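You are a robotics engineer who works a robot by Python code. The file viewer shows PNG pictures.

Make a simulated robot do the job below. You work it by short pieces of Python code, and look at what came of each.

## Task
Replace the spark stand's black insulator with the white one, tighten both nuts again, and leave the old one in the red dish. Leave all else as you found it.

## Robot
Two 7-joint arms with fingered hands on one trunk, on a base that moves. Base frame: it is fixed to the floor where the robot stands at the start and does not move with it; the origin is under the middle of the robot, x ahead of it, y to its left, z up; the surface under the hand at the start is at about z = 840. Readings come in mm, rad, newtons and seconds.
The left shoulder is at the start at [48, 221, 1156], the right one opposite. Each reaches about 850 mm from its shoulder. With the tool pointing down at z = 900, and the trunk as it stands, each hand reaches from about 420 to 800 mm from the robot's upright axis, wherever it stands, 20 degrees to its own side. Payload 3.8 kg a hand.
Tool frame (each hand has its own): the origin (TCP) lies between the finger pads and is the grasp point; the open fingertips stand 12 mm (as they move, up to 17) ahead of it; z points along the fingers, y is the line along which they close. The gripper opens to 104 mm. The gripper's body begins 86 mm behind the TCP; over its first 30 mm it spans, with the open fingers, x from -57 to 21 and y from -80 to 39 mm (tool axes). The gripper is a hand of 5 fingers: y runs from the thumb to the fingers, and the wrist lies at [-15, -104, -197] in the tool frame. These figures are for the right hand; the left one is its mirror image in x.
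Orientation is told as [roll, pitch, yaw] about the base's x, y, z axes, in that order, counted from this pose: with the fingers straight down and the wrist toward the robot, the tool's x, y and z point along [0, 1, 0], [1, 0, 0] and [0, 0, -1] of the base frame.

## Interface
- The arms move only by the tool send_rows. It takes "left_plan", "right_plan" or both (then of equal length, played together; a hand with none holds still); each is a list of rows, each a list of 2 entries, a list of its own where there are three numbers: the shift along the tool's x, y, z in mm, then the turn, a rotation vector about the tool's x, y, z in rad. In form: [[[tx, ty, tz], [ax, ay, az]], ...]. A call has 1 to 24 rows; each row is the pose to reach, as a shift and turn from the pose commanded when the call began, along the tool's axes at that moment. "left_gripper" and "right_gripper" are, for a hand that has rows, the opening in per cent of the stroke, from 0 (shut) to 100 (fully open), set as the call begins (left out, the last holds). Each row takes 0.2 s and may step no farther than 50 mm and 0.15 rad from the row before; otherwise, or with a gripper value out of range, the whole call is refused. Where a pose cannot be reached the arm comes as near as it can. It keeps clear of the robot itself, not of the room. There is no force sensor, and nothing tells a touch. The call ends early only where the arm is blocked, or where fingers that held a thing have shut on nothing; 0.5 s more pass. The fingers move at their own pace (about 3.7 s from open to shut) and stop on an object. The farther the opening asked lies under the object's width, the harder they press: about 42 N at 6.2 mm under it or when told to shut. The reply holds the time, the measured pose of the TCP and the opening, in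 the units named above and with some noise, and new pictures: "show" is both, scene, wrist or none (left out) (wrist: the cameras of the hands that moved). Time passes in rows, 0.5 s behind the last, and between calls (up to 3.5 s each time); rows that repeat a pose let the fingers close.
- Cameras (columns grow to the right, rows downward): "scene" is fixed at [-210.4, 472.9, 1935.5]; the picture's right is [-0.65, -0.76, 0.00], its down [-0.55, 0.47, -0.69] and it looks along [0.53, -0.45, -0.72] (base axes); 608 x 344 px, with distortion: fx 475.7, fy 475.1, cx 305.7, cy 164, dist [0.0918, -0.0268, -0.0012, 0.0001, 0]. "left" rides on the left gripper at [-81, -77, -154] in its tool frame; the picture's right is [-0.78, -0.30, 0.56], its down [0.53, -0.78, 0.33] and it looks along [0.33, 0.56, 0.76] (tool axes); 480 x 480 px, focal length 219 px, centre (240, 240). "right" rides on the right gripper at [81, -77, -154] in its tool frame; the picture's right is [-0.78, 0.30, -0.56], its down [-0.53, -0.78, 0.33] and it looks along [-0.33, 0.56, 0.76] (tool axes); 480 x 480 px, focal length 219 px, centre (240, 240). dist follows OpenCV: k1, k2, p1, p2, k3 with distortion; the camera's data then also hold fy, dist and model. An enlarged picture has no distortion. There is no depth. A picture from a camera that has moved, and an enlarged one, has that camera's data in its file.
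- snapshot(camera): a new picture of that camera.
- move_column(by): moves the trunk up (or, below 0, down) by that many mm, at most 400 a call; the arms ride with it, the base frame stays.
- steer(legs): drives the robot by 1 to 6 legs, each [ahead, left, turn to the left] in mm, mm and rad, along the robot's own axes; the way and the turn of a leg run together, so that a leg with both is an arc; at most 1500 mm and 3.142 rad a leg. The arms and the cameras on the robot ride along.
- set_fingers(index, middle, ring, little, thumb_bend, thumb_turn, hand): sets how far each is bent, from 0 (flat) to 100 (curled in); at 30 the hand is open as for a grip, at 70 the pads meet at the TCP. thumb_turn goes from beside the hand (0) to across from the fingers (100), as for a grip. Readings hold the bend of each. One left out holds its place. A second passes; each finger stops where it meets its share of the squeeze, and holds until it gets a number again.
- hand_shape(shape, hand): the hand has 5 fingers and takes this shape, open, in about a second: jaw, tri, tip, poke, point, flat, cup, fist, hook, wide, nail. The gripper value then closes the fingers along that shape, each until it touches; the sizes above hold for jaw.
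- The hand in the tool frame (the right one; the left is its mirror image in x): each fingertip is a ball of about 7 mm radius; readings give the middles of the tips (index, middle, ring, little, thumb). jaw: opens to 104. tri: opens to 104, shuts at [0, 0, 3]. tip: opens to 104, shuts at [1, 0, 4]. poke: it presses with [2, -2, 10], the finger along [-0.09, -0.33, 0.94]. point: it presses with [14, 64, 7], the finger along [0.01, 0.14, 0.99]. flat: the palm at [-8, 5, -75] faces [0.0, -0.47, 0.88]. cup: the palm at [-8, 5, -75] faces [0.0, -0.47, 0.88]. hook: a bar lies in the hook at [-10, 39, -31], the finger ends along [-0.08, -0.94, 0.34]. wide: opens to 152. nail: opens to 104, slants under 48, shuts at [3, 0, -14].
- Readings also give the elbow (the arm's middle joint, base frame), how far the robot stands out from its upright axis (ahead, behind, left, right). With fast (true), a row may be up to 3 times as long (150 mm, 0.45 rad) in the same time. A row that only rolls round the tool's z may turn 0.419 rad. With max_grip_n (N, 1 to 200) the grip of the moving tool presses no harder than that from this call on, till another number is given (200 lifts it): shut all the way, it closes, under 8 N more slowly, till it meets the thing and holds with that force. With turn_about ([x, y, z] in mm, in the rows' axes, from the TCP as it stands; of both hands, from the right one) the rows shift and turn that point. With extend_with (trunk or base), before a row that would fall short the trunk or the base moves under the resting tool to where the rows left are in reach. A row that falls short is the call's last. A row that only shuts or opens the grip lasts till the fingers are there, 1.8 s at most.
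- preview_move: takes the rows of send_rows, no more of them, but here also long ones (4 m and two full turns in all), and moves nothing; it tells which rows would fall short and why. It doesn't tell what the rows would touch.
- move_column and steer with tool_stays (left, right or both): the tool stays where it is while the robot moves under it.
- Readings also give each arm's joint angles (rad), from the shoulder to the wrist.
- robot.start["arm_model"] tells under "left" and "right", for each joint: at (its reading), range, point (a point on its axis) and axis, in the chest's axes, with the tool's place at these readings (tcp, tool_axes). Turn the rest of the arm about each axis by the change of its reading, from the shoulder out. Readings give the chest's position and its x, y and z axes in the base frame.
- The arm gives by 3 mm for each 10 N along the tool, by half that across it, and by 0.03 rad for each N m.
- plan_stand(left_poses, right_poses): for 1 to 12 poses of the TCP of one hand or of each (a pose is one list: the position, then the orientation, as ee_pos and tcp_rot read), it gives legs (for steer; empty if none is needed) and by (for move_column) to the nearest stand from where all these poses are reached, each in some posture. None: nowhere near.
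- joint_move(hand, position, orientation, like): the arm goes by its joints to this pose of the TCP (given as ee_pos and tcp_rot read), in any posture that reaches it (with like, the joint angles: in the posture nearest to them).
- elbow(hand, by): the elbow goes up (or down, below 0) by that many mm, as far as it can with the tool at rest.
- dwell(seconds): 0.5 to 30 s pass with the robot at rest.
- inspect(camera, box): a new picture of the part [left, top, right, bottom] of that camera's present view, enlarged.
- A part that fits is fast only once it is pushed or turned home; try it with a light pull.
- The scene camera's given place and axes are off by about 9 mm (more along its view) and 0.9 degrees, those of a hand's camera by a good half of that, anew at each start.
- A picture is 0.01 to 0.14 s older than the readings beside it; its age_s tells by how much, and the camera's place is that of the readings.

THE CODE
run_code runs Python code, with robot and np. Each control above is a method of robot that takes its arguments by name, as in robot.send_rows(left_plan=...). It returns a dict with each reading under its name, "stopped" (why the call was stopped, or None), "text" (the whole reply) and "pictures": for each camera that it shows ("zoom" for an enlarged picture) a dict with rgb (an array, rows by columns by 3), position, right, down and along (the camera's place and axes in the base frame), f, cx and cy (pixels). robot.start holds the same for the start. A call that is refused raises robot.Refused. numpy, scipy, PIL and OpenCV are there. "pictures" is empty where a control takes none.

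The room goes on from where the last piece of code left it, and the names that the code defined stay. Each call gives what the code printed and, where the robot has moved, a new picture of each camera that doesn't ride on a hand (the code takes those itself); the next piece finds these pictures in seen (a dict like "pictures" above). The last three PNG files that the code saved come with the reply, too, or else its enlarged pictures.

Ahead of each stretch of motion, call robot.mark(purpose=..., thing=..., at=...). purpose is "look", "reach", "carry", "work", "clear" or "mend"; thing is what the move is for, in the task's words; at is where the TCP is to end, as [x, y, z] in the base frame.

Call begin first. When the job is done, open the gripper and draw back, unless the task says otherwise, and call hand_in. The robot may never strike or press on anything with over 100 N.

Request:
begin()

```text
The code runs in /workdir/runs/start0.
time: 0.0
left_ee_pos: [476.5, 358.4, 1098.5]
left_tcp_rot: [0.001, 0.001, 0.001]
left_grip_width: 103.8
left_shape: jaw
left_bend: [30.0, 30.0, 30.0, 30.0, 30.0, 97.0]
left_fingertips: [[-5.9, 57.9, 3.5], [10.7, 59.3, 4.1], [27.6, 59.5, -0.2], [43.7, 57.7, -18.2], [0.3, -58.9, 2.6]]
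left_joint angles: [0.813, 1.047, -0.017, 2.007, 1.096, -1.801, 0.394]
left_elbow: [160.6, 475.6, 1063.6]
right_ee_pos: [563.1, -45.1, 1090.9]
right_tcp_rot: [0.0, -0.002, 0.001]
right_grip_width: 103.7
right_shape: jaw
right_bend: [30.0, 30.0, 30.0, 30.0, 30.0, 97.0]
right_fingertips: [[5.7, 58.4, 3.1], [-11.7, 58.9, 3.3], [-27.9, 58.3, 0.6], [-42.9, 57.1, -19.3], [-0.1, -58.7, 1.7]]
right_joint angles: [1.669, 0.473, -1.147, 1.672, -2.159, 1.686, -2.108]
right_elbow: [319.2, -330.8, 1161.0]
trunk travel left (down, up): [-233.0, 223.0]
robot x, y, heading: [0.8, 0.4, -0.002]
stands out: [639.0, 335.0, 551.0, 404.0]
chest position: [8.8, -0.3, 1160.1]
chest axes: [[0.9913, 0.0, -0.1316], [0.0, 1.0, -0.0001], [0.1316, 0.0001, 0.9913]]
at 0 s; pictures: scene
```

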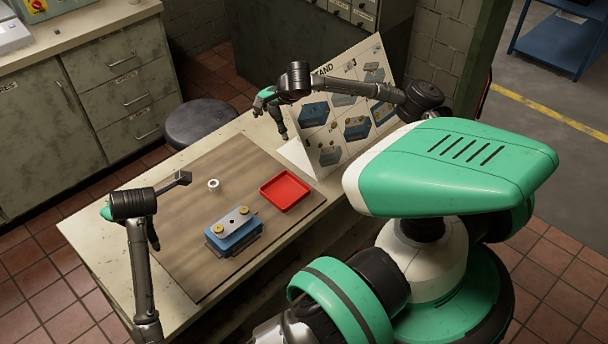

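```python
from PIL import Image
import json
print(robot.start.keys())
print(robot.start['arm_model'])
def save(p,name,scale=1):
    im=Image.fromarray(np.asarray(p['rgb']).astype(np.uint8))
    if scale!=1: im=im.resize((int(im.width*scale),int(im.height*scale)),Image.LANCZOS)
    im.save(name)
r=robot.inspect(camera='scene',box=[190,190,280,270]); z1=r['pictures']['zoom']; save(z1,'a.png'); print({k:v for k,v in z1.items() if k!='rgb'}, z1['rgb'].shape)
r=robot.inspect(camera='scene',box=[270,25,410,185]); z2=r['pictures']['zoom']; save(z2,'b.png')
r=robot.inspect(camera='scene',box=[150,130,330,290]); z3=r['pictures']['zoom']; save(z3,'c.png')
```

```text
dict_keys(['stopped', 'text', 'time', 'left_ee_pos', 'left_tcp_rot', 'left_grip_width', 'left_shape', 'left_bend', 'left_fingertips', 'left_joint angles', 'left_elbow', 'right_ee_pos', 'right_tcp_rot', 'right_grip_width', 'right_shape', 'right_bend', 'right_fingertips', 'right_joint angles', 'right_elbow', 'trunk travel left (down, up)', 'robot x, y, heading', 'stands out', 'chest position', 'chest axes', 'pictures', 'arm_model'])
{'left': {'at': [0.8128, 1.04737, -0.01728, 2.00765, 1.09659, -1.80188, 0.39532], 'range': [[-1.15192, 2.96706], [-0.40143, 2.56563], [-2.56563, 2.56563], [0.03491, 2.51327], [-2.86234, 2.86234], [-2.00713, 2.00713], [-3.00197, 3.00197]], 'point': [[39.7, 152.0, 0.2], [39.7, 221.0, 0.2], [71.5, 296.9, -29.8], [166.3, 473.7, -78.9], [235.1, 457.5, 4.2], [341.9, 374.0, 181.3], [380.5, 374.0, 142.1]], 'axis': [[0.0, -1.0, -0.0001], [0.6873, -0.0001, 0.7263], [-0.3631, -0.8661, 0.3435], [0.6171, -0.4997, -0.6078], [-0.479, 0.3744, -0.794], [-0.2736, -0.9231, -0.2702], [-0.7023, -0.0002, 0.7119]], 'slides': [False, False, False, False, False, False, False], 'tcp': [471.5, 359.0, -0.4], 'tool_axes':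 [[-0.0005, 1.0, -0.0003], [0.9912, 0.0005, 0.1324], [0.1324, -0.0002, -0.9912]]}, 'right': {'at': [1.66853, 0.47211, -1.14668, 1.67203, -2.1588, 1.68686, -2.10766], 'range': [[-1.15192, 2.96706], [-0.40143, 2.56563], [-2.56563, 2.56563], [0.03491, 2.51327], [-2.86234, 2.86234], [-2.00713, 2.00713], [-3.00197, 3.00197]], 'point': [[39.7, -152.2, 0.2], [39.7, -221.2, 0.2], [117.3, -261.0, 7.8], [309.5, -330.0, 38.9], [366.2, -251.4, 88.9], [428.8, -61.1, 186.9], [467.4, -61.0, 147.7]], 'axis': [[0.0, -1.0, -0.0001], [0.0978, 0.0001, -0.9952], [0.8863, -0.4548, 0.087], [-0.2754, -0.3666, 0.8887], [0.2808, 0.8534, 0.4391], [-0.6122, 0.5116, -0.6029], [0.7017, 0.0001, -0.7125]], 'slides': [False, False, False, False, False, False, False], 'tcp': [558.3, -46.0, 5.1], 'tool_axes': [[0.0, 1.0, 0.0002], [0.9913, -0.0001, 0.1316], [0.1316, 0.0002, -0.9913]]}}
{'position': array([-210.4,  472.9, 1935.5]), 'right': array([-0.6474, -0.7621,  0.    ]), 'down': array([-0.5489,  0.4663, -0.6937]), 'along': array([ 0.5287, -0.4491, -0.7203]), 'f': 2060.7, 'cx': 608.5, 'cy': -112.4, 'age_s': 0.085} (346, 608, 3)
at 0 s; pictures: a.png, b.png, c.png
```

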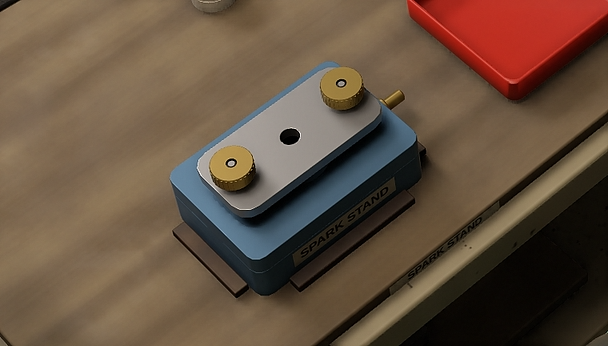

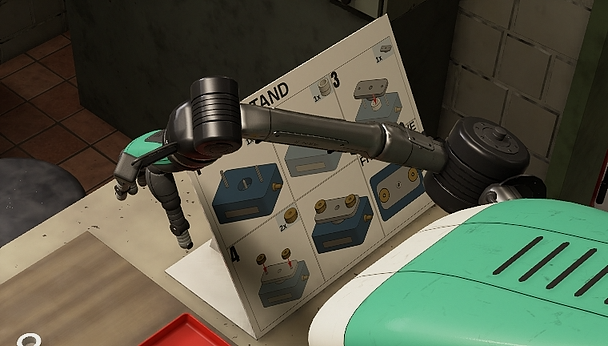

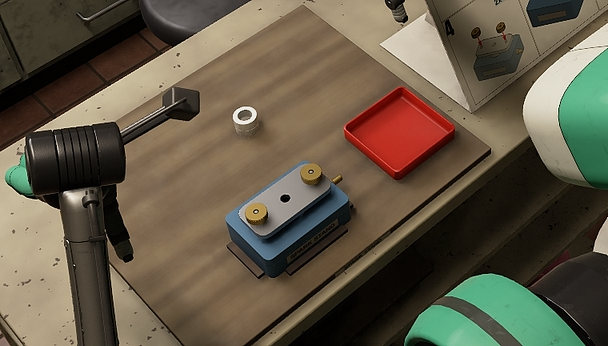

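```python
r=robot.snapshot(camera='left'); L0=r['pictures']['left']; save(L0,'a.png',2); print({k:v for k,v in L0.items() if k!='rgb'})
r=robot.snapshot(camera='right'); R0=r['pictures']['right']; save(R0,'b.png',2);print({k:v for k,v in R0.items() if k!='rgb'})
r=robot.inspect(camera='scene',box=[295,90,385,180]); z2=r['pictures']['zoom']; save(z2,'c.png',2)
```

```text
{'position': array([ 399.7,  277.2, 1252. ]), 'right': array([-0.2943, -0.777 , -0.5566]), 'down': array([-0.7771,  0.5335, -0.3338]), 'along': array([ 0.5563,  0.3343, -0.7608]), 'f': 218.7, 'cx': 240.0, 'cy': 240.0, 'age_s': 0.091}
{'position': array([ 485.9,   36.3, 1246.5]), 'right': array([ 0.2949, -0.7758,  0.5578]), 'down': array([-0.7778, -0.534 , -0.3314]), 'along': array([ 0.555 , -0.3361, -0.7609]), 'f': 218.7, 'cx': 240.0, 'cy': 240.0, 'age_s': 0.084}
at 0 s; pictures: a.png, b.png, c.png
```

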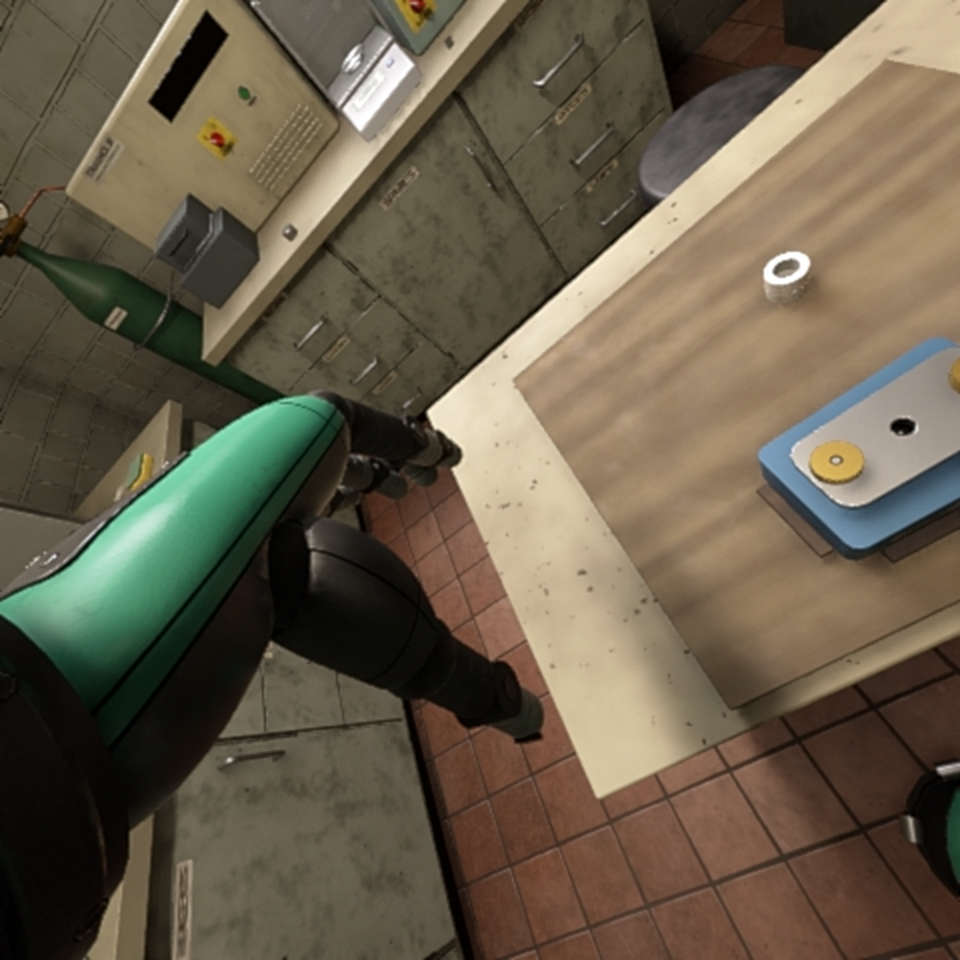

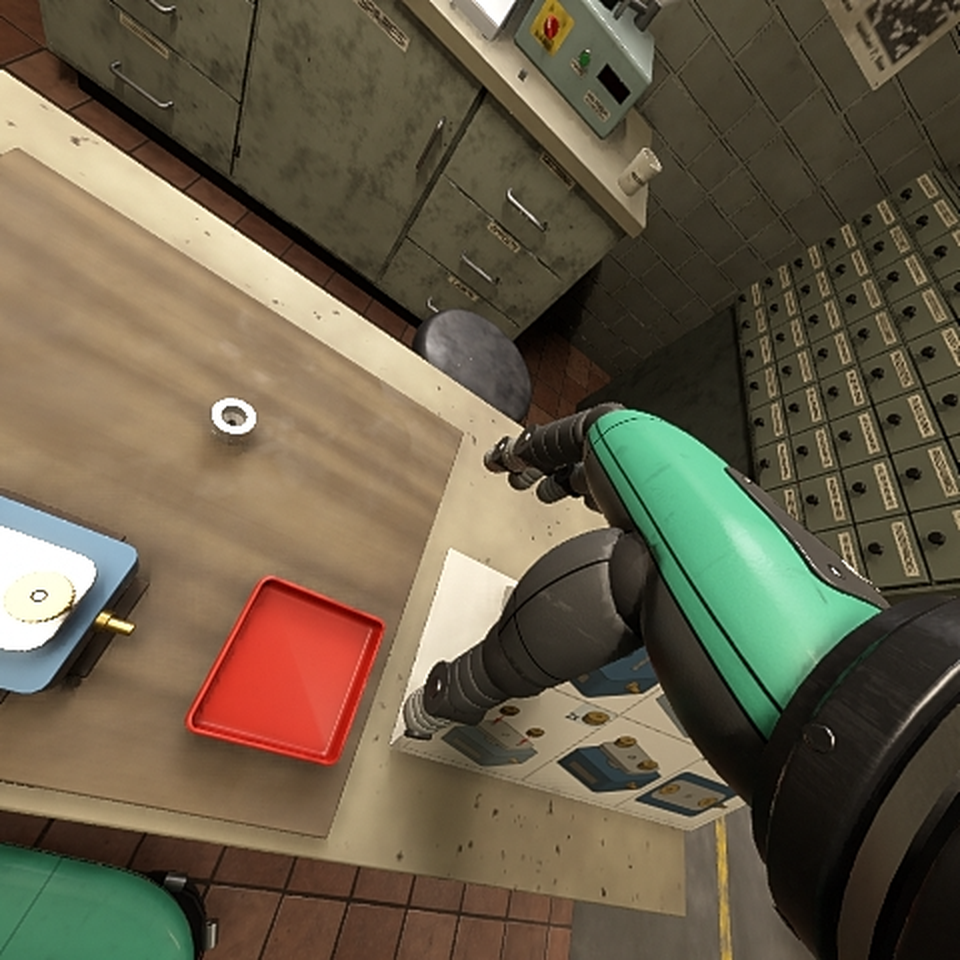

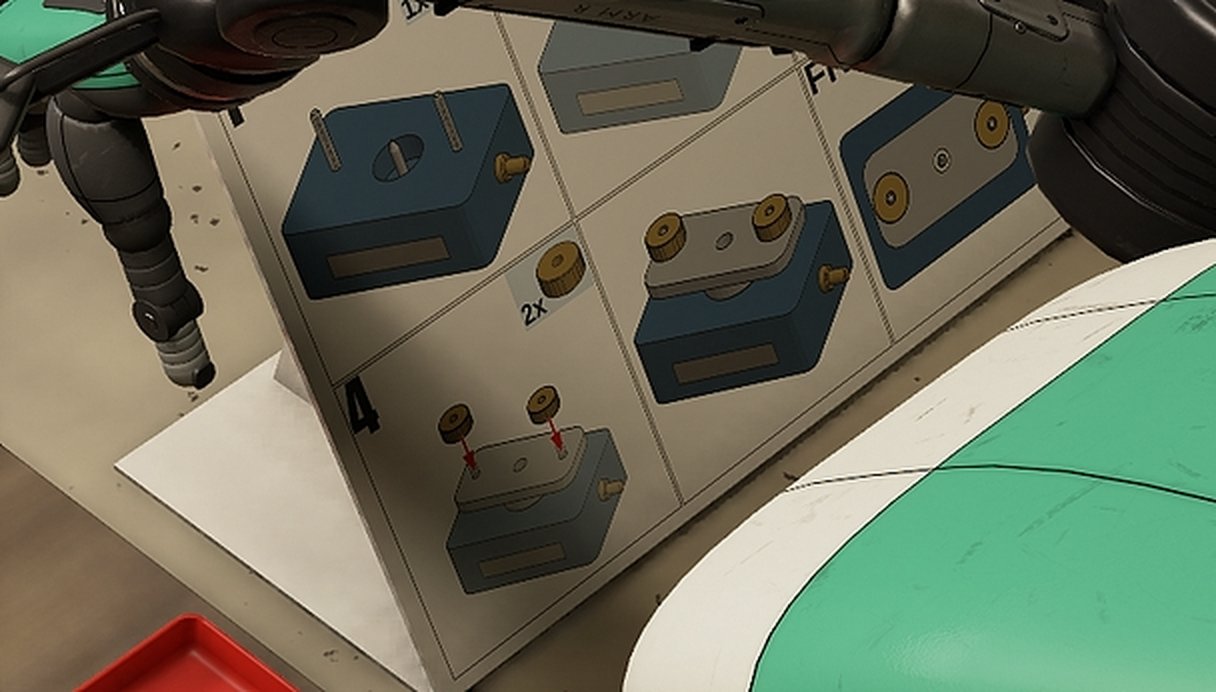

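```python
def zoom(cam,box,name=None,scale=1):
    r=robot.inspect(camera=cam,box=box); z=r['pictures']['zoom']
    if name: save(z,name,scale)
    return z
ZL=zoom('left',[360,150,480,290],'a.png',2); print({k:v for k,v in ZL.items() if k!='rgb'},ZL['rgb'].shape)
ZR=zoom('right',[0,230,120,350],'b.png',2); print({k:v for k,v in ZR.items() if k!='rgb'},ZR['rgb'].shape)
ZS=zoom('scene',[190,200,280,260],'c.png',2); print({k:v for k,v in ZS.items() if k!='rgb'},ZS['rgb'].shape)
```

```text
{'position': array([ 399.7,  277.2, 1252. ]), 'right': array([-0.2943, -0.777 , -0.5566]), 'down': array([-0.7771,  0.5335, -0.3338]), 'along': array([ 0.5563,  0.3343, -0.7608]), 'f': 749.8, 'cx': -342.9, 'cy': 308.6, 'age_s': 0.091} (480, 480, 3)
{'position': array([ 485.9,   36.3, 1246.5]), 'right': array([ 0.2949, -0.7758,  0.5578]), 'down': array([-0.7778, -0.534 , -0.3314]), 'along': array([ 0.555 , -0.3361, -0.7609]), 'f': 874.8, 'cx': 960.0, 'cy': 40.0, 'age_s': 0.084} (480, 480, 3)
{'position': array([-210.4,  472.9, 1935.5]), 'right': array([-0.6474, -0.7621,  0.    ]), 'down': array([-0.5489,  0.4663, -0.6937]), 'along': array([ 0.5287, -0.4491, -0.7203]), 'f': 2742.8, 'cx': 709.3, 'cy': -206.8, 'age_s': 0.085} (346, 608, 3)
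at 0 s; pictures: a.png, b.png, c.png
```

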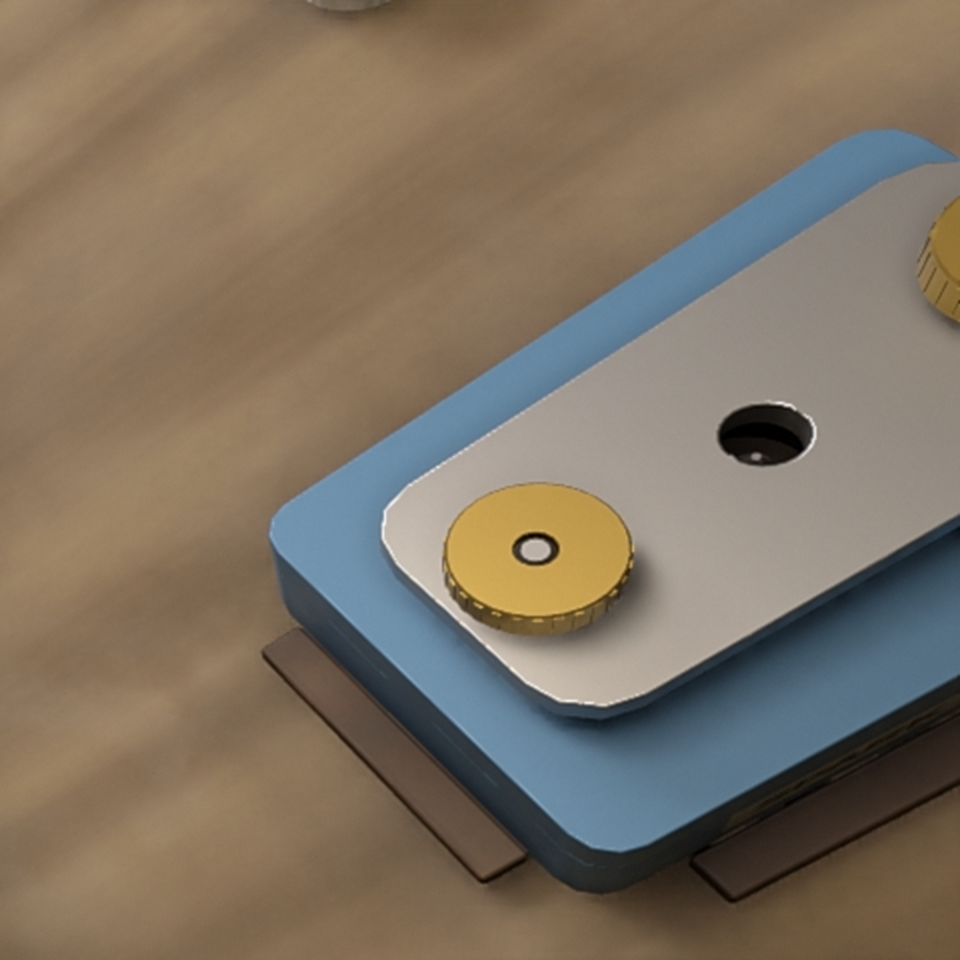

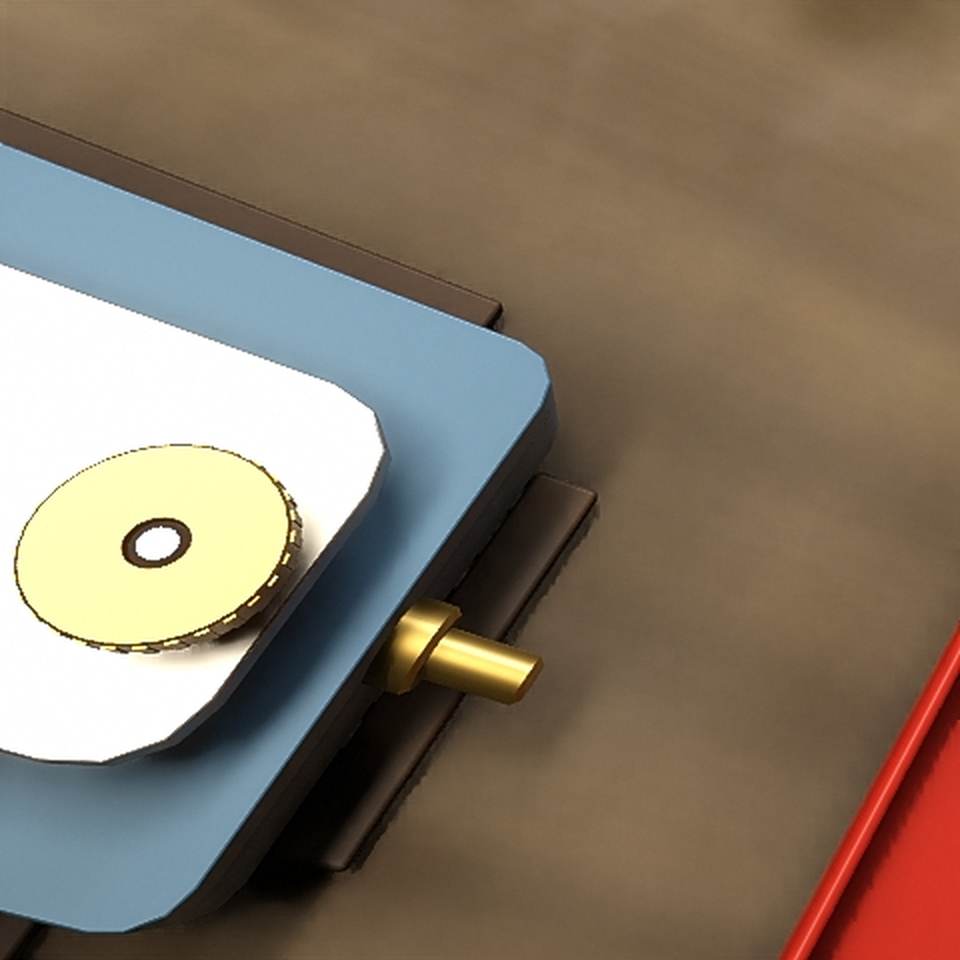

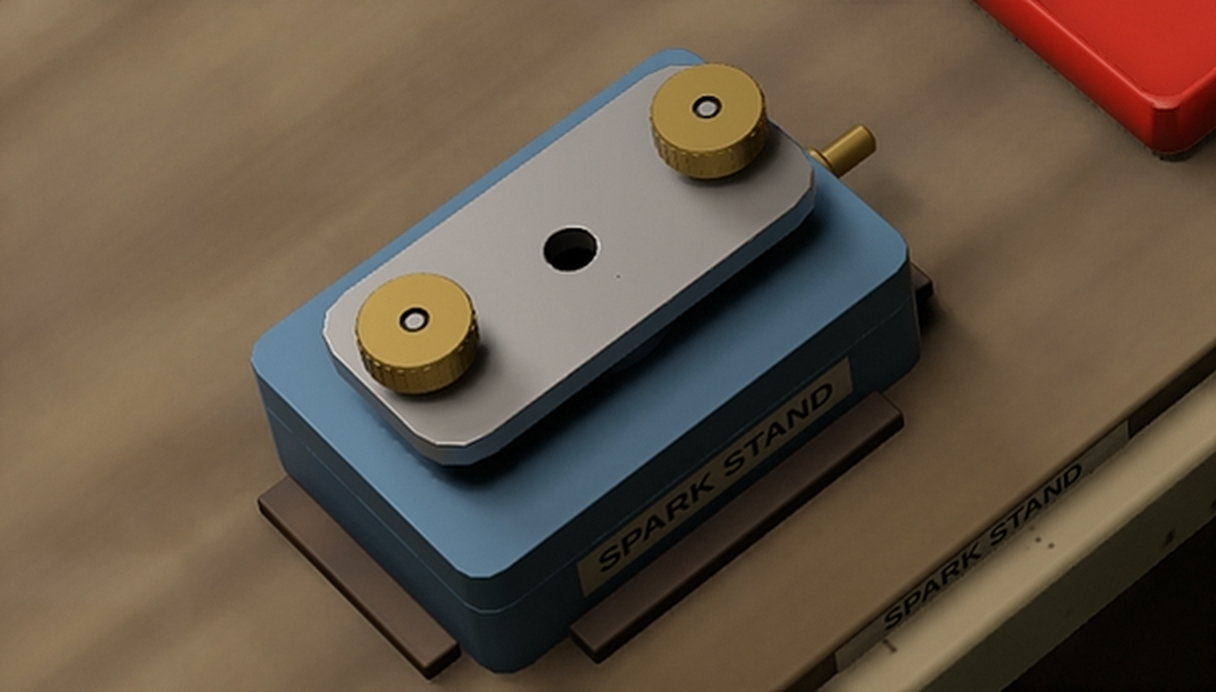

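```python
WL=zoom('left',[353,98,433,178]); WR=zoom('right',[77,170,157,250]); WS=zoom('scene',[170,158,270,214],'b.png',2)
Image.fromarray(np.hstack([WL['rgb'],WR['rgb']])).save('a.png')
S2=zoom('scene',[300,35,405,125],'c.png',2)
```

```text
at 0 s; pictures: b.png, a.png, c.png
```

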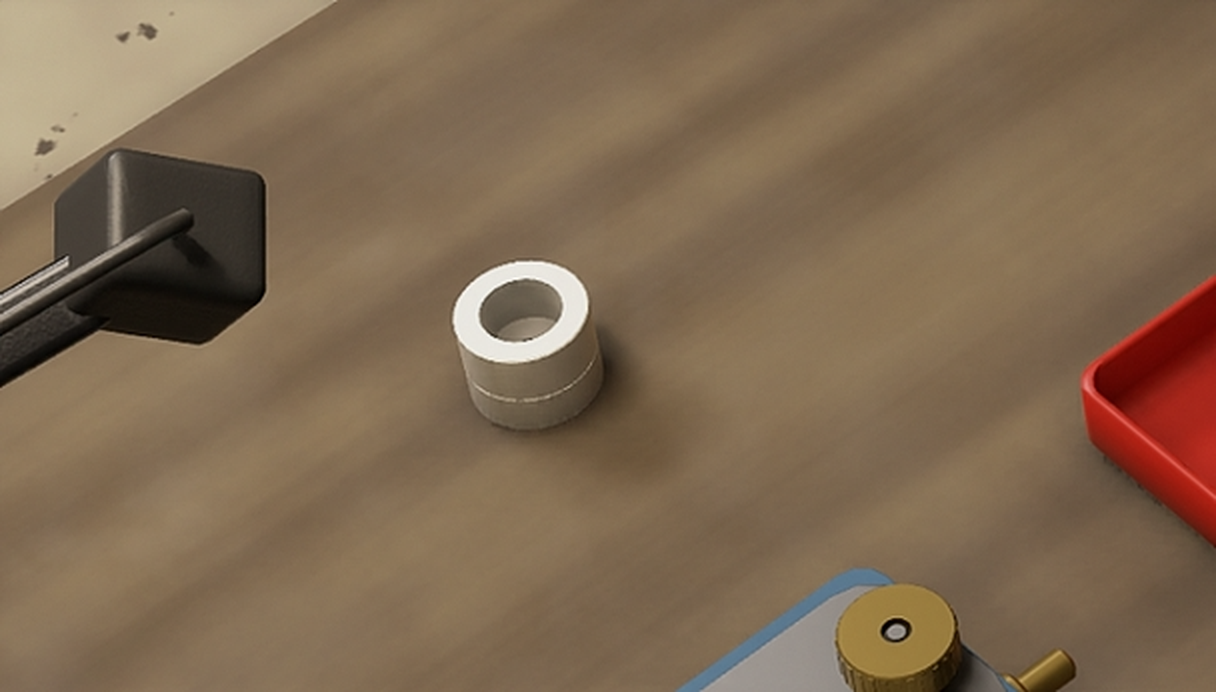

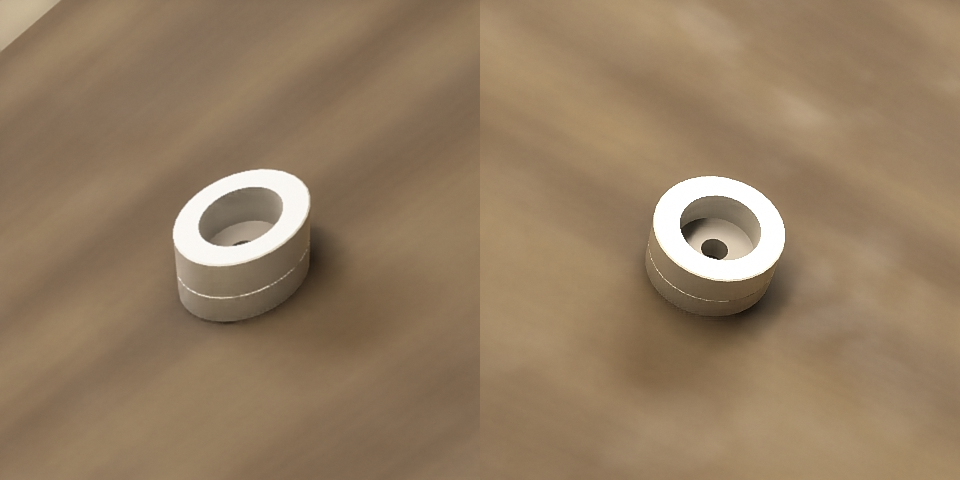

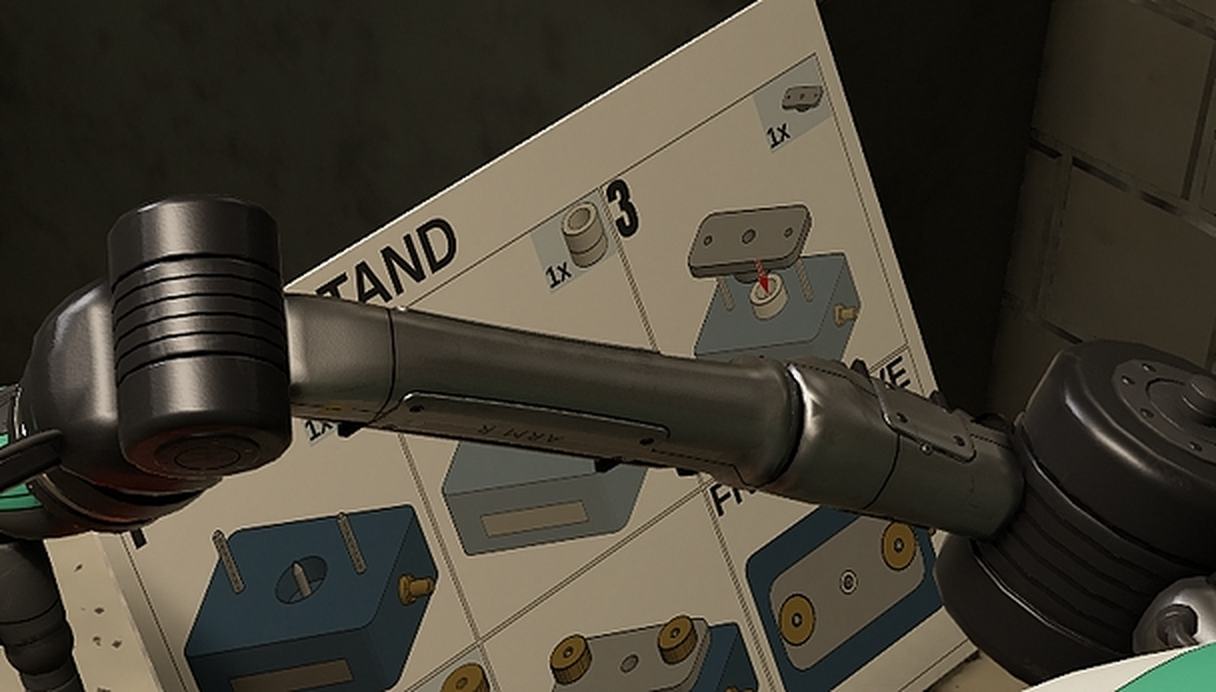

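```python
from scipy.spatial.transform import Rotation as Rot
import cv2
np.set_printoptions(precision=2,suppress=True)
def ray(p,u,v):
    d=np.array(p['along'])+np.array(p['right'])*(u-p['cx'])/p['f']+np.array(p['down'])*(v-p['cy'])/p['f']
    return np.array(p['position'],float),d/np.linalg.norm(d)
def tri(*obs):
    A=np.zeros((3,3));b=np.zeros(3);rs=[ray(*o) for o in obs]
    for o,d in rs:
        M=np.eye(3)-np.outer(d,d);A+=M;b+=M@o
    x=np.linalg.solve(A,b)
    return x,[round(float(np.linalg.norm(np.cross(x-o,d))),2) for o,d in rs]
def onz(p,u,v,z):
    o,d=ray(p,u,v);return o+d*(z-o[2])/d[2]
def proj(p,X):
    d=np.array(X,float)-p['position'];z=d@p['along']
    return np.stack([p['cx']+p['f']*(d@p['right'])/z,p['cy']+p['f']*(d@p['down'])/z],-1)
print('Lnut',tri((ZL,268,274.5),(ZS,207.5,160)))
print('Rnut',tri((ZR,78.5,271.5),(ZS,353.5,53.5)))
print('hole',tri((ZL,383.5,216.5),(ZS,285.7,124.5)))
print('white',tri((WL,241.5,217),(WR,239.5,228),(WS,260.7,155.5)),tri((WL,241.5,217),(WR,239.5,228)))
print('cleat',tri((ZL,131,327),(ZS,129,251)),tri((ZL,242,440),(ZS,212,335)),tri((ZL,366,450),(ZS,298,327)))
print('blue corner',tri((ZL,440,65),(ZR,272,179),(ZS,338,24)))
for u,v in [(514,380),(732,708),(890,61)]: print('L',onz(L0,u/2,v/2,840))
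for u,v in [(20,149),(463,431),(327,836)]: print('R',onz(R0,u/2,v/2,840))
```

```text
Lnut (array([491.11, 181.67, 940.  ]), [11.13, 11.13])
Rnut (array([493.01,  94.93, 955.11]), [5.48, 5.48])
hole (array([500.78, 134.85, 912.84]), [11.23, 11.23])
white (array([659.53,  96.31, 899.26]), [12.81, 3.21, 13.73]) (array([668.4 , 101.2 , 880.86]), [3.18, 3.18])
cleat (array([509.3 , 220.9 , 891.88]), [10.64, 10.64]) (array([454.2 , 213.67, 878.55]), [10.59, 10.59]) (array([435.69, 180.85, 870.6 ]), [11.48, 11.48])
blue corner (array([539.54,  83.81, 909.12]), [11.27, 3.42, 14.23])
L [802.27 363.21 840.  ]
L [393.69 331.26 840.  ]
L [ 838.26 -110.11  840.  ]
R [794.82 363.91 840.  ]
R [829.81 -97.91 840.  ]
R [ 425.81 -129.3   840.  ]
at 0 s; pictures: none, as the robot has not moved
```

```python
B0=np.array([[0,1,0],[1,0,0],[0,0,-1.]]).T
def Rm(rpy): return Rot.from_euler('xyz',rpy).as_matrix()@B0
def Ry(yaw): return Rm([0,0,yaw])
st=robot.start
cmd={h:(np.array(st[h+'_ee_pos'],float),Rm(st[h+'_tcp_rot'])) for h in('left','right')}
def rel(h,P,R):
    p0,R0_=cmd[h]
    return [list(map(float,R0_.T@(np.array(P)-p0))),list(map(float,Rot.from_matrix(R0_.T@R).as_rotvec()))]
for h,P in (('left',[497,180,930]),('left',[497,95,930]),('right',[497,95,930]),('right',[497,180,930])):
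    for sgn in (1,-1):
        rows=[rel(h,P,Ry(sgn*0.25*i)) for i in range(13)]
        r=robot.preview_move(**{h+'_plan':rows})
        print(h,P,sgn,r['text'][:700]);print()
```

```text
left [497, 180, 930] 1 left hand would fall short: row 11, 12, 13 (row 11: joint 3, 7 at its end (1 is at the shoulder); short by 2.0 mm and 0.105 rad; another posture of the arm reaches the last pose; with extend_with the robot looks for a place from which the rows are in reach)
left fingertips at the last pose, as now bent (base frame): [[440.0, 195.0, 927.0], [437.0, 178.0, 926.0], [433.0, 161.0, 930.0], [434.0, 146.0, 949.0], [555.0, 172.0, 928.0]]

left [497, 180, 930] -1 every row is in reach
left fingertips at the last pose, as now bent (base frame): [[438.0, 178.0, 927.0], [440.0, 161.0, 926.0], [441.0, 144.0, 930.0], [446.0, 130.0, 949.0], [555.0, 189.0, 928.0]]

left [497, 95, 930] 1 left hand would fall short: row 8, 9, 10, 11, 12, 13 (row 8: the arm would meet the other arm; short by 1.0 mm and 0.209 rad; another posture of the arm reaches the last pose; with extend_with the robot looks for a place from which the rows are in reach)
left fingertips at the last pose, as now bent (base frame): [[440.0, 110.0, 927.0], [437.0, 93.0, 926.0], [433.0, 76.0, 930.0], [434.0, 61.0, 949.0], [555.0, 87.0, 928.0]]

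left [497, 95, 930] -1 every row is in reach
left fingertips at the last pose, as now bent (base frame): [[438.0, 93.0, 927.0], [440.0, 76.0, 926.0], [441.0, 59.0, 930.0], [446.0, 45.0, 949.0], [555.0, 104.0, 928.0]]

right [497, 95, 930] 1 right hand would fall short: row 6, 7, 8, 9, 10, 11, 12, 13 (row 6: joint 7 at its end (1 is at the shoulder); short by 0.0 mm and 0.122 rad; the last pose is in reach with the trunk moved by -50.0 mm; with extend_with the robot looks for a place from which the rows are in reach)
right fingertips at the last pose, as now bent (base frame): [[438.0, 97.0, 929.0], [439.0, 114.0, 928.0], [442.0, 130.0, 932.0], [446.0, 145.0, 951.0], [555.0, 86.0, 929.0]]

right [497, 95, 930] -1 right hand would fall short: row 8, 9, 10, 11, 12, 13 (row 8: joint 2, 6 at its end (1 is at the shoulder); short by 3.0 mm and 0.14 rad; no clear posture reaches the last pose from here; it does with the base 100.0 mm ahead and 0.0 to the left; it does with the tool turned by [0.07, -0.524, 0.0] rad about the base axes; with extend_with the robot looks for a place from which the rows are in reach)
right fingertips at the last pose, as now bent (base frame): [[440.0, 80.0, 929.0], [436.0, 97.0, 928.0], [434.0, 114.0, 932.0], [434.0, 129.0, 951.0], [555.0, 103.0, 929.0]]

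right [497, 180, 930] 1 right hand would fall short: row 6, 7, 8, 9, 10, 11, 12, 13 (row 6: joint 7 at its end (1 is at the shoulder); short by 0.0 mm and 0.087 rad; no clear posture reaches the last pose from here; it does with the base 71.0 mm ahead and 71.0 to the left and the trunk moved by -150.0; it does with the tool turned by [0.314, -0.419, 0.0] rad about the base axes; with extend_with the robot looks for a place from which the rows are in reach)
right fingertips at the last pose, as now bent (base frame): [[438.0, 182.0, 929.0], [439.0, 199.0, 928.0], [442.0, 215.0, 932.0], [446.0, 230.0, 951.0], [555.0, 171.0, 929.0]]

right [497, 180, 930] -1 right hand would fall short: row 4, 5, 6, 7, 8, 9, 10, 11, 12, 13 (row 4: joint 2 at its end (1 is at the shoulder); short by 0.0 mm and 0.052 rad; no clear posture reaches the last pose from here; it does with the base 71.0 mm ahead and 71.0 to the left and the trunk moved by -150.0; with extend_with the robot looks for a place from which the rows are in reach)
right fingertips at the last pose, as now bent (base frame): [[440.0, 165.0, 929.0], [436.0, 182.0, 928.0], [434.0, 199.0, 932.0], [434.0, 214.0, 951.0], [555.0, 188.0, 929.0]]
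at 0 s; pictures: scene
```

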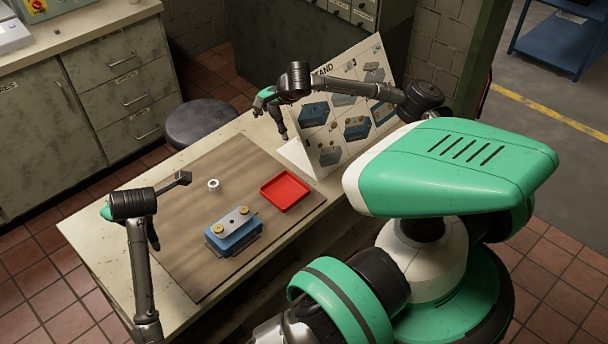

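```python
from PIL import ImageDraw
def pose(r,h): return np.array(r[h+'_ee_pos'],float),Rm(r[h+'_tcp_rot'])
r=robot.snapshot(camera='left'); print(r.keys()); print(r['text'])
P,R=pose(st,'left')
print('cam in tool',R.T@(L0['position']-P),R.T@L0['right'],R.T@L0['down'],R.T@L0['along'])
tips=P+np.array(st['left_fingertips'])@R.T
print(proj(L0,tips))
ims=[]
for box in([170,190,250,270],[215,310,295,390]):
    z=zoom('left',box); im=Image.fromarray(z['rgb']); d=ImageDraw.Draw(im)
    for t in tips:
        u,v=proj(z,t); rr=7*z['f']/((t-z['position'])@z['along']); d.ellipse([u-rr,v-rr,u+rr,v+rr],outline=(255,0,0))
    ims.append(np.array(im))
Image.fromarray(np.hstack(ims)).save('a.png')
for zz in(920,):
    print('nut',onz(ZL,268,274.5,zz),[np.linalg.norm(onz(ZL,u/2,v/2,zz)-onz(ZL,268,274.5,zz)) for u,v in[(444,553),(634,548),(538,483),(536,617)]])
    print('nutR',onz(ZR,78.5,271.5,zz))
    print('nutS',onz(ZS,207.5,160,zz),onz(ZS,353.5,53.5,zz))
```

```text
dict_keys(['stopped', 'text', 'taken', 'pictures'])
taken
cam in tool [ -80.97  -77.03 -153.5 ] [-0.78 -0.29  0.56] [ 0.53 -0.78  0.34] [0.33 0.56 0.76]
[[229.27 228.01]
 [217.05 236.07]
 [202.4  243.21]
 [178.89 247.3 ]
 [265.68 354.51]]
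nut [497.12 187.76 920.  ] [np.float64(13.577436095848846), np.float64(13.634109819388492), np.float64(13.246352959741575), np.float64(13.320986979268815)]
nutR [497.94 106.74 920.  ]
nutS [506.18 164.01 920.  ] [513.75  77.64 920.  ]
at 0 s; pictures: a.png
```

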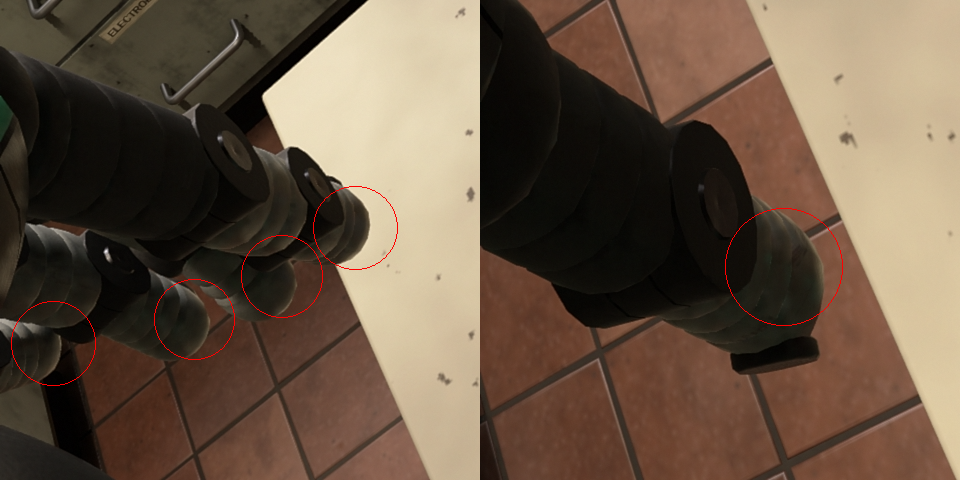

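```python
import time,pickle
cmd={h:(np.array(st[h+'_ee_pos'],float),B0.copy()) for h in('left','right')}
last=st
LOG=[]
def mosaic(cam,n=4):
    s=480//n; rows=[]
    for j in range(n):
        row=[]
        for i in range(n):
            z=zoom(cam,[i*s,j*s,(i+1)*s,(j+1)*s]); row.append(z['rgb'])
            if i==0 and j==0: m={k:v for k,v in z.items() if k!='rgb'}
        rows.append(np.hstack(row))
    m['rgb']=np.vstack(rows); m['pose']=pose(last,cam); m['cmd']=(cmd[cam][0].copy(),cmd[cam][1].copy()); m['tips']=np.array(last[cam+'_fingertips']); m['hand']=cam
    return m
def yaw_of(R): return Rot.from_matrix(R@B0.T).as_euler('xyz')
def show(r,h):
    P,R=pose(r,h)
    print(f"t={r['time']:.1f} {h} pos",P,'rot',np.round(r[h+'_tcp_rot'],3).tolist(),'err',P-cmd[h][0],np.round(Rot.from_matrix(R@cmd[h][1].T).as_rotvec(),3).tolist(),'w',r[h+'_grip_width'],'stop',r['stopped'])
def path(h,wps,step=30,ang=0.14,start=None):
    p,R=cmd[h] if start is None else start; out=[]
    for w in wps:
        P2,R2=np.array(w[0],float),w[1]; s=w[2] if len(w)>2 else step
        rv=Rot.from_matrix(R.T@R2).as_rotvec()
        n=max(1,int(np.ceil(np.linalg.norm(P2-p)/s-1e-6)),int(np.ceil(np.linalg.norm(rv)/ang-1e-6)))
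        for i in range(1,n+1): out.append((p+(P2-p)*i/n,R@Rot.from_rotvec(rv*i/n).as_matrix()))
        p,R=P2,R2
    return out
def play(h,poses,grip=None,quiet=False,**kw):
    global last
    for k in range(0,len(poses),24):
        ch=poses[k:k+24]; a={h+'_plan':[rel(h,*q) for q in ch]}
        if grip is not None and k==0: a[h+'_gripper']=float(grip)
        r=robot.send_rows(**a,**kw); last=r; cmd[h]=(np.array(ch[-1][0],float),ch[-1][1].copy())
        LOG.append((h,cmd[h],{k_:v for k_,v in r.items() if k_!='pictures'}))
        if not quiet or r['stopped']: show(r,h)
        if r['stopped']: print(r['text']); raise RuntimeError('stopped')
    return r
t0=time.time()
VL=[mosaic('left')]; VR=[mosaic('right')]; print(time.time()-t0)
print({k:v for k,v in VL[0].items() if k in('f','cx','cy')})
robot.mark(purpose='reach',thing='left nut',at=[497,185,922])
last=robot.hand_shape(shape='tri',hand='left'); print(last['left_fingertips'],last['left_bend'])
r=play('left',path('left',[([484,295,1058],Ry(-0.98))]),grip=48)
print(r['text'])
VL.append(mosaic('left')); save(VL[-1],'a.png',0.5)
```

```text
9.779222011566162
{'f': 874.8, 'cx': 960.0, 'cy': 960.0}
[[-8.8, 58.1, 3.1], [9.0, 59.1, 4.2], [24.6, -7.9, -49.5], [36.8, -8.9, -55.7], [0.3, -58.9, 2.6]] [31.0, 30.0, 92.0, 92.0, 30.0, 97.0]
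t=2.9 left pos [ 483.   297.  1056.2] rot [0.003, -0.001, -0.978] err [-1.   2.  -1.8] [0.001, -0.003, 0.002] w 48.7 stop None
time: 2.9
left_ee_pos: [483.0, 297.0, 1056.2]
left_tcp_rot: [0.003, -0.001, -0.978]
left_grip_width: 48.7
left_shape: tri
left_bend: [51.0, 51.0, 95.0, 96.0, 50.0, 100.0]
left_fingertips: [[-9.5, 31.7, 3.8], [9.0, 31.0, 4.2], [24.8, -7.1, -56.2], [36.4, -8.4, -62.1], [0.1, -31.8, 3.3]]
left_joint angles: [0.878, 0.929, -0.145, 1.785, 1.518, -1.74, -0.463]
left_elbow: [191.5, 451.5, 1046.5]
right_ee_pos: [563.3, -45.0, 1090.6]
right_tcp_rot: [0.0, -0.002, 0.001]
right_grip_width: 103.7
right_shape: jaw
right_bend: [30.0, 30.0, 30.0, 30.0, 30.0, 97.0]
right_fingertips: [[5.7, 58.4, 3.1], [-11.7, 58.9, 3.3], [-27.9, 58.3, 0.6], [-42.9, 57.1, -19.3], [-0.1, -58.7, 1.7]]
right_joint angles: [1.669, 0.471, -1.147, 1.67, -2.159, 1.686, -2.108]
right_elbow: [321.5, -330.2, 1158.8]
left joints allow a turn about the tool's z of: [2.269, -3.491]
trunk travel left (down, up): [-233.0, 223.0]
robot x, y, heading: [0.8, 0.4, -0.002]
stands out: [639.0, 335.0, 527.0, 404.0]
chest position: [8.8, -0.3, 1160.0]
chest axes: [[0.9913, 0.0, -0.1316], [0.0, 1.0, -0.0001], [0.1316, 0.0001, 0.9913]]
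at 3 s; pictures: scene, a.png
```

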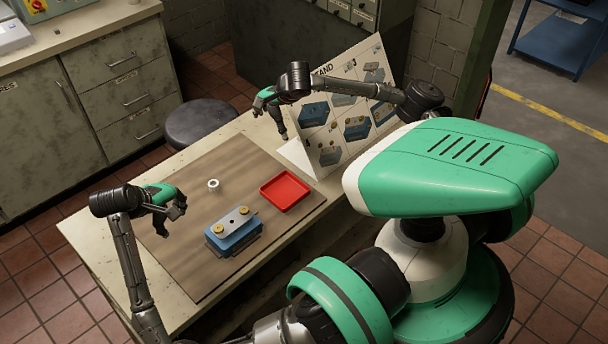

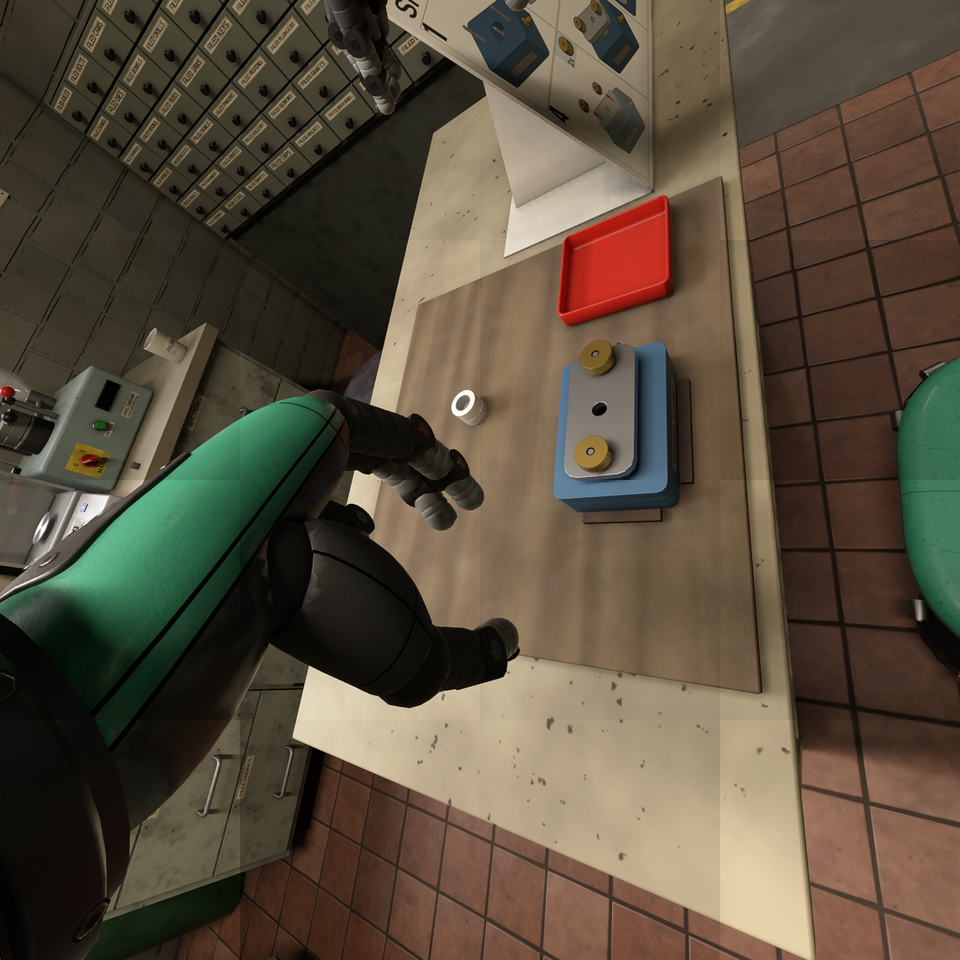

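```python
r=play('left',path('left',[([491,235,1015],Ry(-1.96))]))
VL.append(mosaic('left')); save(VL[-1],'a.png',0.5)
r=play('left',path('left',[([497,184,965],Ry(-3.0))]))
VL.append(mosaic('left')); save(VL[-1],'b.png',0.5)
print(r['text'])
for v in VL:
    P,R=v['pose'];print(R.T@(v['position']-P),np.round(R.T@v['right'],4).tolist(),np.round(R.T@v['along'],4).tolist())
```

```text
t=4.8 left pos [ 491.7  234.2 1014.8] rot [0.0, 0.004, -1.961] err [ 0.7 -0.8 -0.2] [0.004, -0.002, -0.001] w 48.7 stop None
t=7.0 left pos [497.7 185.  964.1] rot [-0.003, 0.003, -3.004] err [ 0.7  1.  -0.9] [0.003, -0.003, -0.004] w 48.7 stop None
time: 7.0
left_ee_pos: [497.7, 185.0, 964.1]
left_tcp_rot: [-0.003, 0.003, -3.004]
left_grip_width: 48.7
left_shape: tri
left_bend: [51.0, 51.0, 95.0, 96.0, 50.0, 100.0]
left_fingertips: [[-9.5, 31.7, 3.8], [9.0, 31.0, 4.2], [24.8, -7.1, -56.2], [36.4, -8.4, -62.1], [0.3, -31.9, 3.1]]
left_joint angles: [1.759, 0.529, -1.656, 1.124, 2.096, -2.011, -2.311]
left_elbow: [314.0, 343.3, 1170.4]
right_ee_pos: [562.8, -45.4, 1092.2]
right_tcp_rot: [0.0, -0.002, 0.001]
right_grip_width: 103.7
right_shape: jaw
right_bend: [30.0, 30.0, 30.0, 30.0, 30.0, 97.0]
right_fingertips: [[5.7, 58.4, 3.1], [-11.7, 58.9, 3.3], [-27.9, 58.3, 0.6], [-42.9, 57.1, -19.3], [-0.1, -58.7, 1.7]]
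right_joint angles: [1.667, 0.471, -1.148, 1.67, -2.159, 1.686, -2.108]
right_elbow: [319.3, -328.3, 1157.9]
left joints allow a turn about the tool's z of: [0.698, -5.061]
trunk travel left (down, up): [-233.0, 223.0]
robot x, y, heading: [0.8, 0.4, -0.002]
stands out: [666.0, 335.0, 412.0, 404.0]
chest position: [8.7, -0.5, 1160.2]
chest axes: [[0.9913, 0.0001, -0.1315], [-0.0001, 1.0, 0.0], [0.1315, 0.0, 0.9913]]
[ -80.97  -77.03 -153.5 ] [-0.7773, -0.2945, 0.5561] [0.333, 0.5574, 0.7606]
[ -81.65  -76.26 -155.12] [-0.7776, -0.2953, 0.5551] [0.3326, 0.556, 0.7617]
[ -80.92  -77.74 -154.99] [-0.776, -0.2958, 0.5569] [0.3342, 0.5561, 0.761]
[ -82.2   -78.01 -154.12] [-0.7772, -0.2943, 0.5561] [0.3338, 0.5564, 0.7608]
at 7 s; pictures: scene, a.png, b.png
```

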